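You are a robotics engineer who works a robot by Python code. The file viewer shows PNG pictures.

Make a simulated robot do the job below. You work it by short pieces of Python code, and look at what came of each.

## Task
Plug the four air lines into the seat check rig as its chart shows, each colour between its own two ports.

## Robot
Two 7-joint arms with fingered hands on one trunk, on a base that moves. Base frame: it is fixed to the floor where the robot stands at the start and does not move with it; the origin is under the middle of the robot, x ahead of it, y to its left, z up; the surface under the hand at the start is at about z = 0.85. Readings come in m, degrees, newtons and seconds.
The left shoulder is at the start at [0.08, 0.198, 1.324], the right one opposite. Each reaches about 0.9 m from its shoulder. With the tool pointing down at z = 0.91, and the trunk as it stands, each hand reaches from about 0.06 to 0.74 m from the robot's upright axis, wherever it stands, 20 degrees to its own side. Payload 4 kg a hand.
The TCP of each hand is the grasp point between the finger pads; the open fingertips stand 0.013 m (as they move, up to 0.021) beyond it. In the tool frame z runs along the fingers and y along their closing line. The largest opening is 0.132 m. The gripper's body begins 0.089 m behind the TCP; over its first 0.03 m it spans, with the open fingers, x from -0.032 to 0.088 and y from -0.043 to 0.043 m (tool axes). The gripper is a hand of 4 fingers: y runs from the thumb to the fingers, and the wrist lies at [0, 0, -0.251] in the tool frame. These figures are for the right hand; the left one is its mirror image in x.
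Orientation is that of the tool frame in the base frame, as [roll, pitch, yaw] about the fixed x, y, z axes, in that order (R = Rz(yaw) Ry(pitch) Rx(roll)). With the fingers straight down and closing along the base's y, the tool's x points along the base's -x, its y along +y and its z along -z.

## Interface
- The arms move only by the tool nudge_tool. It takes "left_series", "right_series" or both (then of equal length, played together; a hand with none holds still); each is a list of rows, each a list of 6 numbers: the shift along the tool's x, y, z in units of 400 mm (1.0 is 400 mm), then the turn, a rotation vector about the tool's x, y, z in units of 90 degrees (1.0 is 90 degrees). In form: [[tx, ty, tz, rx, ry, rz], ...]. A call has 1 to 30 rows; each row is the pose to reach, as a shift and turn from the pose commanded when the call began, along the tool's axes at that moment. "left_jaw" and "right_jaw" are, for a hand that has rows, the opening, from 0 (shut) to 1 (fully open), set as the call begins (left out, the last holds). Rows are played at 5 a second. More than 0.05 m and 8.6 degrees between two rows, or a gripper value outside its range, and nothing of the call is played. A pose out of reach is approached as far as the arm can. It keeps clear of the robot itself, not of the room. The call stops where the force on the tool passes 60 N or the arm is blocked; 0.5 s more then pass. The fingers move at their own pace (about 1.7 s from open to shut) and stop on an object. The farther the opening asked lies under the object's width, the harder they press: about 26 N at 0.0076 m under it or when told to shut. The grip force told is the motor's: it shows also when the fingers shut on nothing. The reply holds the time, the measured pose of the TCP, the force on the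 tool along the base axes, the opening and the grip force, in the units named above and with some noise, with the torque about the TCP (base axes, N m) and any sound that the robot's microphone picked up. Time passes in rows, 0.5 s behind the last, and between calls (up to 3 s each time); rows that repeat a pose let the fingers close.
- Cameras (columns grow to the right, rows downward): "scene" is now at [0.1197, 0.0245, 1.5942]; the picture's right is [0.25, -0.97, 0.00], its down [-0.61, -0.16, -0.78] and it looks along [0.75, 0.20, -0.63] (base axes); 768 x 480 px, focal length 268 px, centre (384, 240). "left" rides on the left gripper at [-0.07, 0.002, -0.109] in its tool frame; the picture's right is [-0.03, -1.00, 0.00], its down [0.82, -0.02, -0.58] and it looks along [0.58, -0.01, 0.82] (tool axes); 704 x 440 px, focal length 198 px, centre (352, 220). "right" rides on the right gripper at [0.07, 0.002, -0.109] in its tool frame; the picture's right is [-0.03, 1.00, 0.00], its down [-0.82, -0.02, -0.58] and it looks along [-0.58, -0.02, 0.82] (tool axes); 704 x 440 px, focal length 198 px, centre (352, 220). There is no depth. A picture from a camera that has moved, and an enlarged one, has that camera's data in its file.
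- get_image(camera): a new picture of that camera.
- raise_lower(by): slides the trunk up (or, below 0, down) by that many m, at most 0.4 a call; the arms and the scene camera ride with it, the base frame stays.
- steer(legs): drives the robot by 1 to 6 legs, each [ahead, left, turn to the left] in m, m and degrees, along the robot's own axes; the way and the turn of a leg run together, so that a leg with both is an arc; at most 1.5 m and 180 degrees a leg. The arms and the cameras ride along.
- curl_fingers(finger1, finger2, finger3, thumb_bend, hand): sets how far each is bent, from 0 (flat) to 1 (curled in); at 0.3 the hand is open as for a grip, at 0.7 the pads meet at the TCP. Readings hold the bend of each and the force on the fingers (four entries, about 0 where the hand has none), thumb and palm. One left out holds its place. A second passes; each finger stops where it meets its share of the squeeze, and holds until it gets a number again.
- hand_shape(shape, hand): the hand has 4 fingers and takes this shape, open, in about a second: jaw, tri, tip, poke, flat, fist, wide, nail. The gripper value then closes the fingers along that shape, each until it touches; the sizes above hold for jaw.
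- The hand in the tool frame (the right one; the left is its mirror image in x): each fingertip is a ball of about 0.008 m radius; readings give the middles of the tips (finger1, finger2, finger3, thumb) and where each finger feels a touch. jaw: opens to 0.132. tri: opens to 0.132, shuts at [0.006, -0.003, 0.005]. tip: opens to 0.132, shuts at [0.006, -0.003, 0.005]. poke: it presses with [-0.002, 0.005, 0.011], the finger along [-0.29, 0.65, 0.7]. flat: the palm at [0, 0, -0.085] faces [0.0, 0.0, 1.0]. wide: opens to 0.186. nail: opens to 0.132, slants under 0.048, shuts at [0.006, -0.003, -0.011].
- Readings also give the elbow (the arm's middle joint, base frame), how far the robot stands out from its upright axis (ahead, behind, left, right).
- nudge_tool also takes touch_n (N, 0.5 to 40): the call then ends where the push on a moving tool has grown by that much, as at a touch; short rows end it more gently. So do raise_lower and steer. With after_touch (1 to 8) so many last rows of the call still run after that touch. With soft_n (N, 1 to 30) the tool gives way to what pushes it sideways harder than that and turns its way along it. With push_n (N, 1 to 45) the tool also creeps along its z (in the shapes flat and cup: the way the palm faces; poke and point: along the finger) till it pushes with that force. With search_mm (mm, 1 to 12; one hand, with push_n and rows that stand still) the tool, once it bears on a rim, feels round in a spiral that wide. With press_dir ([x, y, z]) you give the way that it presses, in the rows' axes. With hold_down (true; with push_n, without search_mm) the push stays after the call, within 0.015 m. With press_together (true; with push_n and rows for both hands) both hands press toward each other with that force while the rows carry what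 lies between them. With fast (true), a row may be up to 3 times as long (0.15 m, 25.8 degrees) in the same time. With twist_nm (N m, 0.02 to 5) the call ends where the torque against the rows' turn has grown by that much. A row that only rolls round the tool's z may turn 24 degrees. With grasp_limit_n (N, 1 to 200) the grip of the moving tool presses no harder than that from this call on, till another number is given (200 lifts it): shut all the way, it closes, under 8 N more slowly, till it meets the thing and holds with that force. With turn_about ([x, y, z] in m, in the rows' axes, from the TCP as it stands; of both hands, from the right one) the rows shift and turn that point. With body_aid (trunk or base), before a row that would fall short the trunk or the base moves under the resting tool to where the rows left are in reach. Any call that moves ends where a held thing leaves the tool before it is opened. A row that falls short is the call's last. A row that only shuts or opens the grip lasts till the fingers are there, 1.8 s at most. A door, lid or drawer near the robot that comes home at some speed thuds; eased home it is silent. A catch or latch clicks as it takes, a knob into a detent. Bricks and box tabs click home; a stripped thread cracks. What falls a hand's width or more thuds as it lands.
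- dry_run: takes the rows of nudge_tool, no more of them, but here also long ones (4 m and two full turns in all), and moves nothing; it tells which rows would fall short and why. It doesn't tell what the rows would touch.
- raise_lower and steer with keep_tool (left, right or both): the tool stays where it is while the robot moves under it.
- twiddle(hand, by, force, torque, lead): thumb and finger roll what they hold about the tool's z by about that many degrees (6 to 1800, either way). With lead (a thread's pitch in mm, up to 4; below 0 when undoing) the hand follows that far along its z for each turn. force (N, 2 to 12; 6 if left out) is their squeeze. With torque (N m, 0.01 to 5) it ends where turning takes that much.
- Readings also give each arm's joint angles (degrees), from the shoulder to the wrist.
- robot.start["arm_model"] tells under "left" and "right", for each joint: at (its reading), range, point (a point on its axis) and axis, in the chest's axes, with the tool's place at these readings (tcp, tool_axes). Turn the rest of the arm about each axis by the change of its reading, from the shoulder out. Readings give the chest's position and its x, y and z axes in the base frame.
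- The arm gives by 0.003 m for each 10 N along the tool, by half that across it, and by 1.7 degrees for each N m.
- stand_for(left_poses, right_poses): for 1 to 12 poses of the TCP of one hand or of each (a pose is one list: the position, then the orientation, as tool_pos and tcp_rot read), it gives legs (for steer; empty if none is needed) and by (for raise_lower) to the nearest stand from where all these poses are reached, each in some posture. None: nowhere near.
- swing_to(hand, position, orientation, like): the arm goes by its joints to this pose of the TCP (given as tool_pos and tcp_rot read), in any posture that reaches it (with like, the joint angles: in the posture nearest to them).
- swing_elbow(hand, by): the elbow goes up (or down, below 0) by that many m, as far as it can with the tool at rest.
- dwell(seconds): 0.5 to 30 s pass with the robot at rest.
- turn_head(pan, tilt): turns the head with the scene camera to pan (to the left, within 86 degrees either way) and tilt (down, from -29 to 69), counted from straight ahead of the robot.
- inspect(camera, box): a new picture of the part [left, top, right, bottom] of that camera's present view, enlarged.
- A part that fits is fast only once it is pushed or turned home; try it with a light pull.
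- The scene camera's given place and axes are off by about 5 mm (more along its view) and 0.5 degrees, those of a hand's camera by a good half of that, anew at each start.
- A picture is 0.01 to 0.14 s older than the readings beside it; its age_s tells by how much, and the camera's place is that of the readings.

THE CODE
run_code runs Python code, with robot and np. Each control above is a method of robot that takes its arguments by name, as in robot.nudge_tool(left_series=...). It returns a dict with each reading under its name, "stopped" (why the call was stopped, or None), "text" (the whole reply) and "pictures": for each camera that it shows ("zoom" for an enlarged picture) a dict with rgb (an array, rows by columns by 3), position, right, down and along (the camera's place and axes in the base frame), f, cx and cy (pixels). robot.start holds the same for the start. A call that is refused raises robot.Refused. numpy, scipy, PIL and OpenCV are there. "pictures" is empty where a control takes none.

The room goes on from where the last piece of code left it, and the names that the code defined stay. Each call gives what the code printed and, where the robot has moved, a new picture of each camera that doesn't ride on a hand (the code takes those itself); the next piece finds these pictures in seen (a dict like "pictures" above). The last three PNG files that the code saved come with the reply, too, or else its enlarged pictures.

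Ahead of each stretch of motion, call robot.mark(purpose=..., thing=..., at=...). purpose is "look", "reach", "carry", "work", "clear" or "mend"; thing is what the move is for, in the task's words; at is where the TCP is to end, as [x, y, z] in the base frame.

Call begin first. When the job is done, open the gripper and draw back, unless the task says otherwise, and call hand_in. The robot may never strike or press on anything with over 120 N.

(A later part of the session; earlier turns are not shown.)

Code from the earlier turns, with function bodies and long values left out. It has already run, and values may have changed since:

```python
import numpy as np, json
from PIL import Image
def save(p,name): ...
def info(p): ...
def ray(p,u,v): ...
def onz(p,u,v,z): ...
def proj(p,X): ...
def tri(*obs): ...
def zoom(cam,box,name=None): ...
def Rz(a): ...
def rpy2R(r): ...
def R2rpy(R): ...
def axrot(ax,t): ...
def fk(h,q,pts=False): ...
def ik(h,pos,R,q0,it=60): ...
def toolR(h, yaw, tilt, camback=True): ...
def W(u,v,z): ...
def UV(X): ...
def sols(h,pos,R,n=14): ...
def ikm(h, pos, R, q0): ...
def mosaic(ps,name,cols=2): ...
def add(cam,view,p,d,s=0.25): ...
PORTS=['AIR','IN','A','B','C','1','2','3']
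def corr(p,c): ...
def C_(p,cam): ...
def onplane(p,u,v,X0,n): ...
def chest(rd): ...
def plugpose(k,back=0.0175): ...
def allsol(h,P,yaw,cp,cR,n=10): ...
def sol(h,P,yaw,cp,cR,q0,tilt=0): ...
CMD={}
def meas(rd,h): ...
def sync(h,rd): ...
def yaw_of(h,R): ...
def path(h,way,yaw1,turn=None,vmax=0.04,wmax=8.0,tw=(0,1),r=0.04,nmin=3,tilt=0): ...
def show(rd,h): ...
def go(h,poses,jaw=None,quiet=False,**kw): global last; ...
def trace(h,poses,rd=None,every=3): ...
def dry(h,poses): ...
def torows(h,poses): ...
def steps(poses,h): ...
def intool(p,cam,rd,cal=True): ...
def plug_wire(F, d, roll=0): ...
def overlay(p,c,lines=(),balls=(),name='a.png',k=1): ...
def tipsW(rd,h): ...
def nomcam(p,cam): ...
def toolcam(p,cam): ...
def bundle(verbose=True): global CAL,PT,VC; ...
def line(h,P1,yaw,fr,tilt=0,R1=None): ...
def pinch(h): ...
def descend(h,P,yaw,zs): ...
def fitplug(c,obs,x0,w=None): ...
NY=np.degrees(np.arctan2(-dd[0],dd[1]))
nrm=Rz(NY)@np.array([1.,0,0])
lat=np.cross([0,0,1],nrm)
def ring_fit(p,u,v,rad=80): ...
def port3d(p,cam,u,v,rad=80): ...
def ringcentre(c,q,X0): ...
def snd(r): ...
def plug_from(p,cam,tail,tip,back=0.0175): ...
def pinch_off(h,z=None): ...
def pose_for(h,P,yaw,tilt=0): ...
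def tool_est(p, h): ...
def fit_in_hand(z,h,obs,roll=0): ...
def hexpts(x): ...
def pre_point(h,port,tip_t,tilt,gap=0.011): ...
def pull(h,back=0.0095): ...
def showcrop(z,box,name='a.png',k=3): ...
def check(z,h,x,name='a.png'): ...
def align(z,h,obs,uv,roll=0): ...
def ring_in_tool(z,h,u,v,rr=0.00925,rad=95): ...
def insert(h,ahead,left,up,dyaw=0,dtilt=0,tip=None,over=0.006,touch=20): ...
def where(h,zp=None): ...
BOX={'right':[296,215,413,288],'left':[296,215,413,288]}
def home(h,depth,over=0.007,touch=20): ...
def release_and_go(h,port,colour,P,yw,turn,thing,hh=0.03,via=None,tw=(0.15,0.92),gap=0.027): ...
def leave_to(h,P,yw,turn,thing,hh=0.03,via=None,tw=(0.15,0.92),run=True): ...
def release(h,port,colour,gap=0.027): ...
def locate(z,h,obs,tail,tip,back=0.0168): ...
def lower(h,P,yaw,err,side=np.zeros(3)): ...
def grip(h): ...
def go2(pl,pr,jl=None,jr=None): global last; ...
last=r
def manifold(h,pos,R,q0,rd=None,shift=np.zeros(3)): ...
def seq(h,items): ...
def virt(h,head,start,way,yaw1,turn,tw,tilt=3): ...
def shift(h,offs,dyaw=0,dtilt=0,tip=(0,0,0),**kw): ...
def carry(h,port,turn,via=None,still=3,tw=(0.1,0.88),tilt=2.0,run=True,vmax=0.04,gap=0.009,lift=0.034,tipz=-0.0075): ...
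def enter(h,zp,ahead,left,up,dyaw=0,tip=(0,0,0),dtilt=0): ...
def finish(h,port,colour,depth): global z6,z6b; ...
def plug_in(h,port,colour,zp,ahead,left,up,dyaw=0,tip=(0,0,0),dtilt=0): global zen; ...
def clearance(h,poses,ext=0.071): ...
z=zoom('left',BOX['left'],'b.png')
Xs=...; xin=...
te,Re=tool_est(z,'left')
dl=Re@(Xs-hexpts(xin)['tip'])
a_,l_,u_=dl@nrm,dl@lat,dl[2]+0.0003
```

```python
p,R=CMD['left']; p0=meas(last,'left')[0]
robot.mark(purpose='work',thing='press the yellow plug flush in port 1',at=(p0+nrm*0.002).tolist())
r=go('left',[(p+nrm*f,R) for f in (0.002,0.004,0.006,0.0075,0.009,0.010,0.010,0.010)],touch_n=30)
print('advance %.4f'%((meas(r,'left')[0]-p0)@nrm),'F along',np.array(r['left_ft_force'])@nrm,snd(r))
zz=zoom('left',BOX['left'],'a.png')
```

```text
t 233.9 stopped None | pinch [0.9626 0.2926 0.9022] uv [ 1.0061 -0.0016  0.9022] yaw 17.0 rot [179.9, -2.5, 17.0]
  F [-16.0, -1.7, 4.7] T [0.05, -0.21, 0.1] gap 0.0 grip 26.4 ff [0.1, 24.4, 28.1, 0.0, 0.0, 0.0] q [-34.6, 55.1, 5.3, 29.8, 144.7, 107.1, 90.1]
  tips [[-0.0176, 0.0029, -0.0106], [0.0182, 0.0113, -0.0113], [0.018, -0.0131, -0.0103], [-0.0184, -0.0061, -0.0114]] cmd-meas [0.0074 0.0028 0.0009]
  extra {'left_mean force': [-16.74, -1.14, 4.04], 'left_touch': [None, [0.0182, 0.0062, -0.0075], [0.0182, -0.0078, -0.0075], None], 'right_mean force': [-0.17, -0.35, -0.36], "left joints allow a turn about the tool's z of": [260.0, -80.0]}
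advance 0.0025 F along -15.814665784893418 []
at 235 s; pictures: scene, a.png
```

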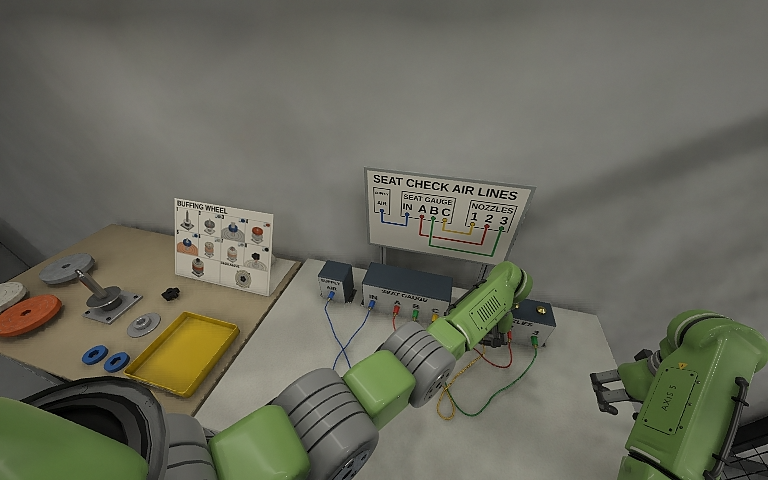

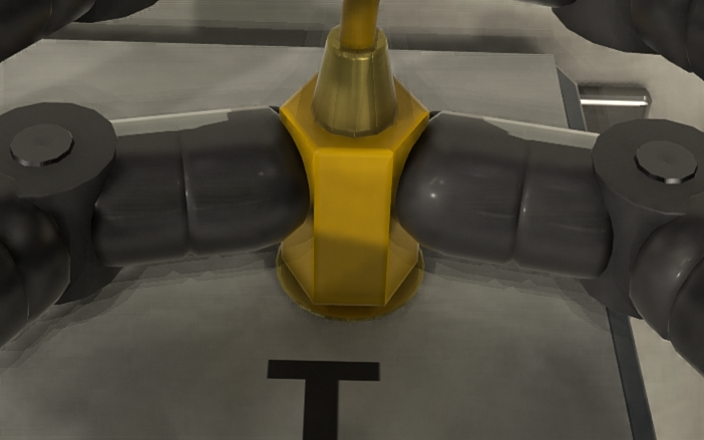

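```python
robot.mark(purpose='work',thing='light pull on the yellow plug in port 1',at=(meas(last,'left')[0]-nrm*0.001).tolist())
r=pull('left',back=0.0098)
zz=zoom('left',BOX['left'],'a.png')
r=release('left','1','yellow',gap=0.027)
zz2=zoom('left',BOX['left'],'b.png')
p0_=pinch('left')
p1=path('left',[p0_-nrm*0.012+[0,0,0.05],W(0.93,0.07,0.985),W(0.80,0.56,0.99)],NY,vmax=0.045,r=0.06)
print(steps(p1,'left')); d=dry('left',p1)
```

```text
t 236.4 stopped None | pinch [0.9623 0.2929 0.9027] uv [ 1.0059 -0.0013  0.9027] yaw 16.8 rot [180.0, -2.5, 16.8]
  F [7.4, 3.8, -0.9] T [-0.02, 0.11, 0.01] gap 0.0 grip 25.8 ff [0.0, 25.6, 26.9, 0.1, 0.1, 0.0] q [-34.8, 51.2, 8.7, 32.8, 142.9, 110.1, 88.6]
  tips [[-0.0176, 0.0029, -0.0106], [0.0182, 0.0113, -0.0113], [0.018, -0.0131, -0.0103], [-0.0184, -0.0061, -0.0114]] cmd-meas [-0.0017 -0.0003  0.0004]
  extra {'left_mean force': [5.22, 2.43, 0.36], 'left_touch': [None, [0.0187, 0.0053, -0.0056], [0.019, -0.0078, -0.0065], None], 'right_mean force': [-0.04, 0.2, -0.12], "left joints allow a turn about the tool's z of": [260.0, -80.0]}
moved -0.0002 F along 5.7 []
gap 0.0252 [-1.0, 0.0, -0.1] [0.0, 0.0, 0.0, 0.1, 0.0, 0.1]
(np.float64(0.043194017714676146), np.float64(0.23369620658417847))
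17 rows: every row is in reach
at 238 s; pictures: scene, a.png, b.png
```

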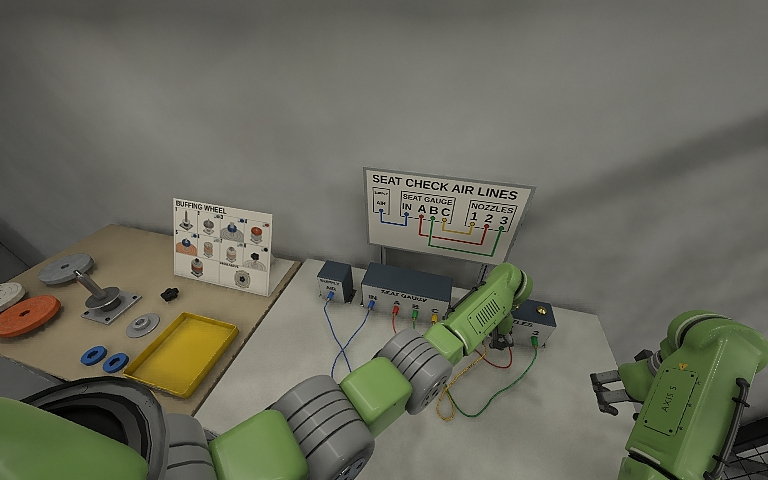

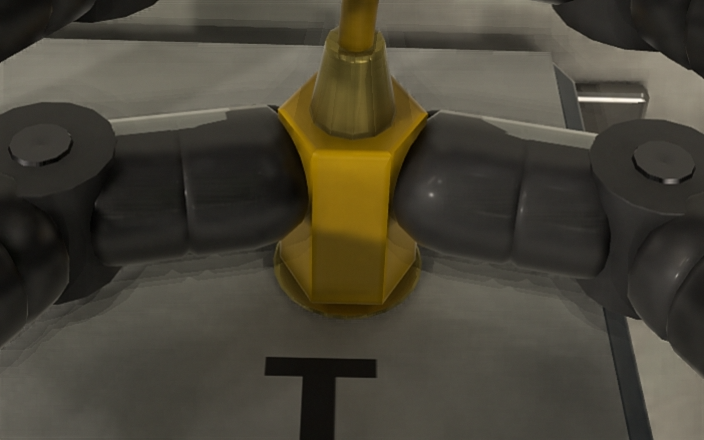

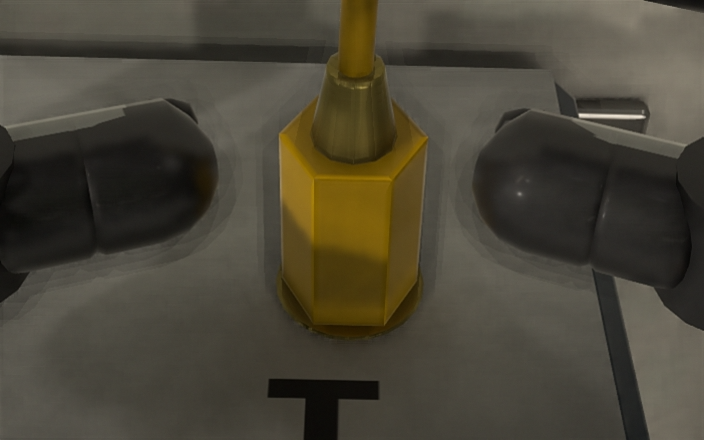

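```python
robot.mark(purpose='clear',thing='seat check rig',at=p1[-1][0].tolist())
pa=path('left',[p0_-nrm*0.01+[0,0,0.045],p0_-nrm*0.04+lat*0.01+[0,0,0.075]],NY,vmax=0.035,tilt=1)
r=go('left',pa,quiet=True)
pb=path('left',[W(0.80,0.56,0.99)],NY,vmax=0.045); d=dry('left',pb)
if 'every row' in d['text']:
    r=go2(pb,[CMD['right']],jl=0.132,jr=0.132)
    a=zoom('scene',[305,250,465,350],'a.png'); b=zoom('scene',[445,275,573,355],'b.png'); c=zoom('scene',[290,160,590,440],'c.png')
```

```text
15 rows: every row is in reach
t 243.6 stopped None | pinch [0.6024 0.7709 0.9734] uv [0.8015 0.5611 0.9734] yaw 16.1 rot [-179.7, 0.2, 16.1]
  F [0.2, -0.2, 0.5] T [-0.01, 0.0, 0.01] gap 0.1318 grip 0.1 ff [0.0, 0.0, 0.0, 0.0, 0.0, 0.0] q [35.3, -27.6, 91.0, 53.0, 111.0, 157.9, -15.4]
  tips [[-0.0181, 0.0742, 0.006], [0.0179, 0.0739, 0.0066], [0.0183, -0.0742, 0.0047], [-0.0191, -0.0737, 0.0052]] cmd-meas [-0.001  -0.0014  0.0003]
  extra {"left joints allow a turn about the tool's z of": [160.0, -190.0], "right joints allow a turn about the tool's z of": [180.0, -170.0]}
t 243.6 stopped None | pinch [0.8973 0.012  0.9736] uv [ 0.8616 -0.2508  0.9736] yaw 17.2 rot [-180.0, 0.1, -162.8]
  F [-0.8, -0.1, -0.3] T [0.01, -0.02, 0.01] gap 0.1319 grip 0.1 ff [0.0, 0.0, 0.1, 0.0, 0.0, 0.1] q [28.8, -17.5, 87.5, 44.5, 116.2, 152.6, -2.4]
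  tips [[0.0175, 0.0745, 0.0051], [-0.0181, 0.0729, 0.0047], [-0.0181, -0.0734, 0.0052], [0.0189, -0.074, 0.0049]] cmd-meas [-0.0016  0.0003  0.0009]
  extra {"left joints allow a turn about the tool's z of": [160.0, -190.0], "right joints allow a turn about the tool's z of": [180.0, -170.0]}
at 244 s; pictures: scene, a.png, b.png, c.png
```

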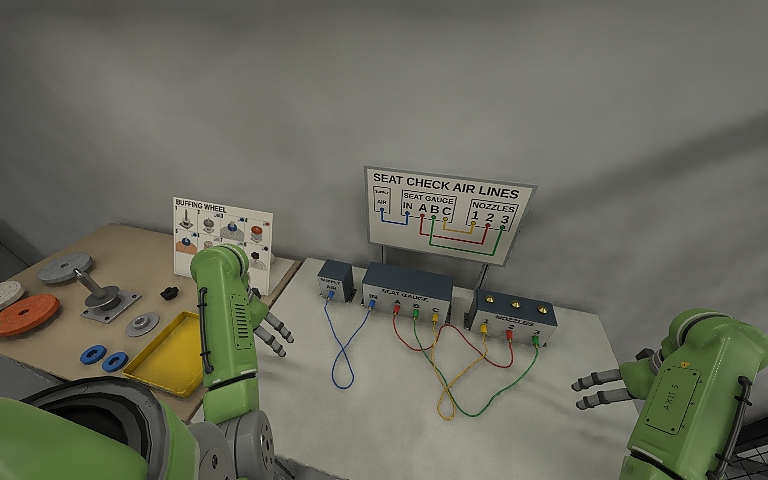

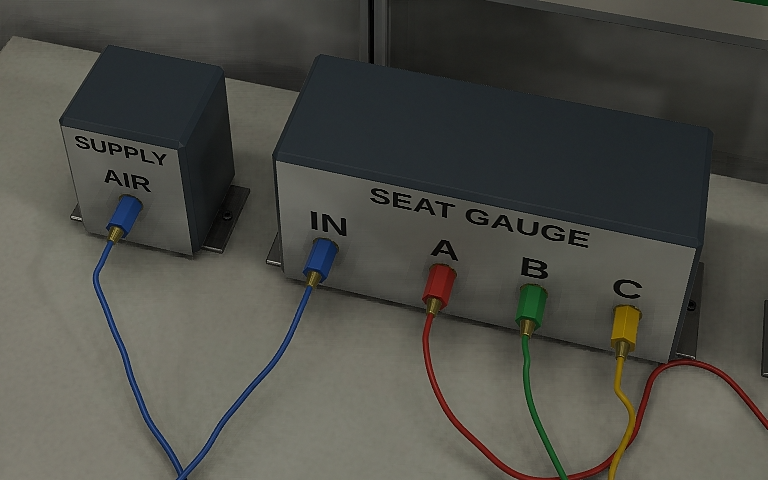

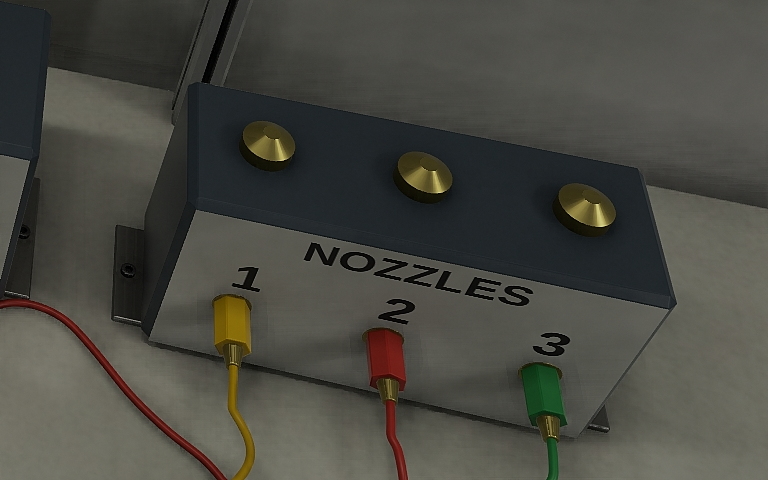

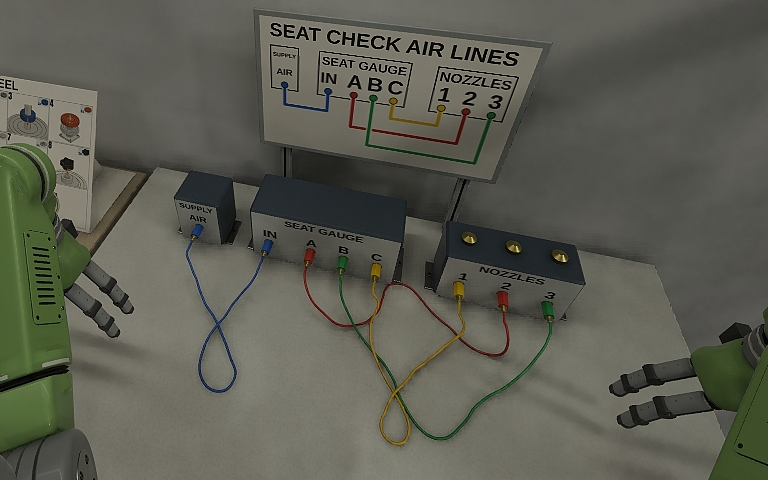

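```python
S=robot.get_image(camera='scene')['pictures']['scene']; ims=[]
for k in PORTS:
    u,v=proj(C_(S,'scene'),PT[k]-nrm*0.012); zz=zoom('scene',[u-32,v-20,u+32,v+20])
    a=np.asarray(zz['rgb']).astype(float); a=255*np.clip(a/170,0,1)**0.75
    ims.append(Image.fromarray(a.astype(np.uint8)).crop((224,40,544,440)))
mosaic(ims,'a.png',cols=4)
```

```text
at 244 s; pictures: a.png
```

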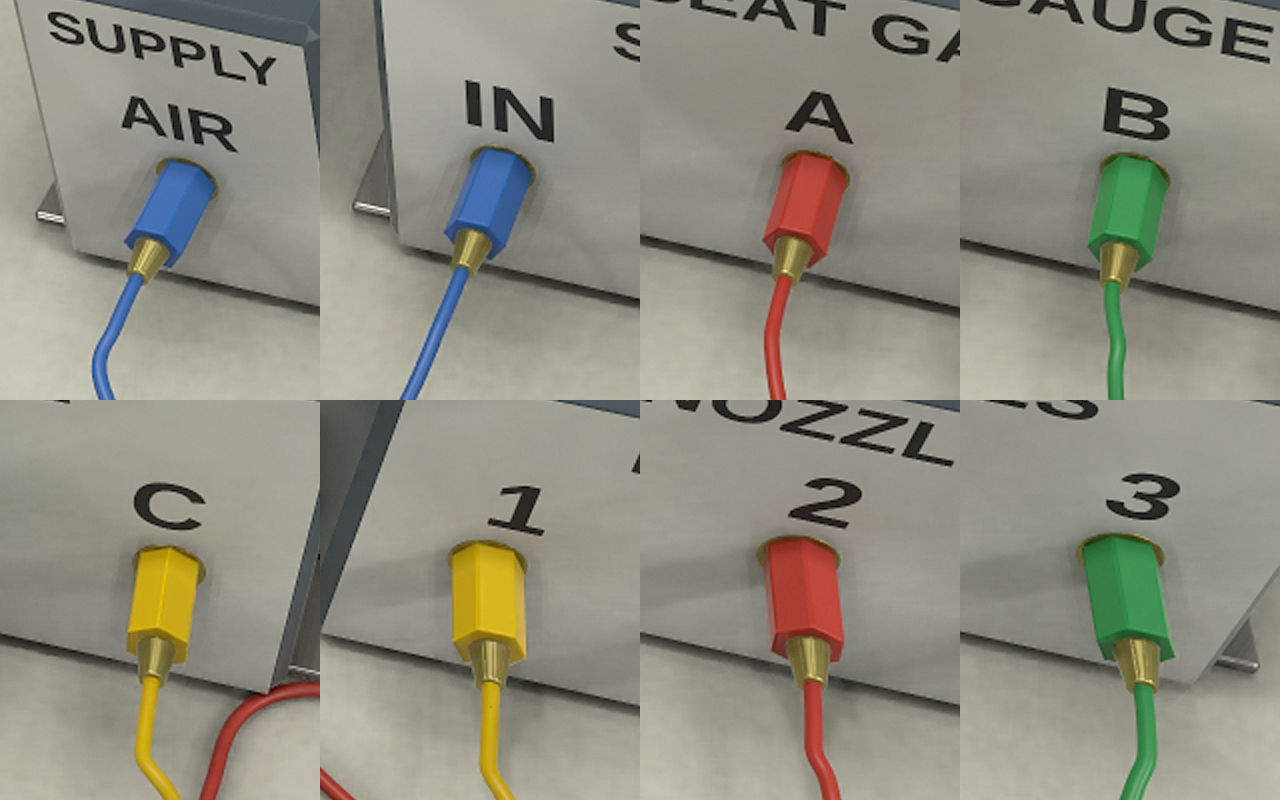

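Request:
hand_in()

```text
Handed in.
```

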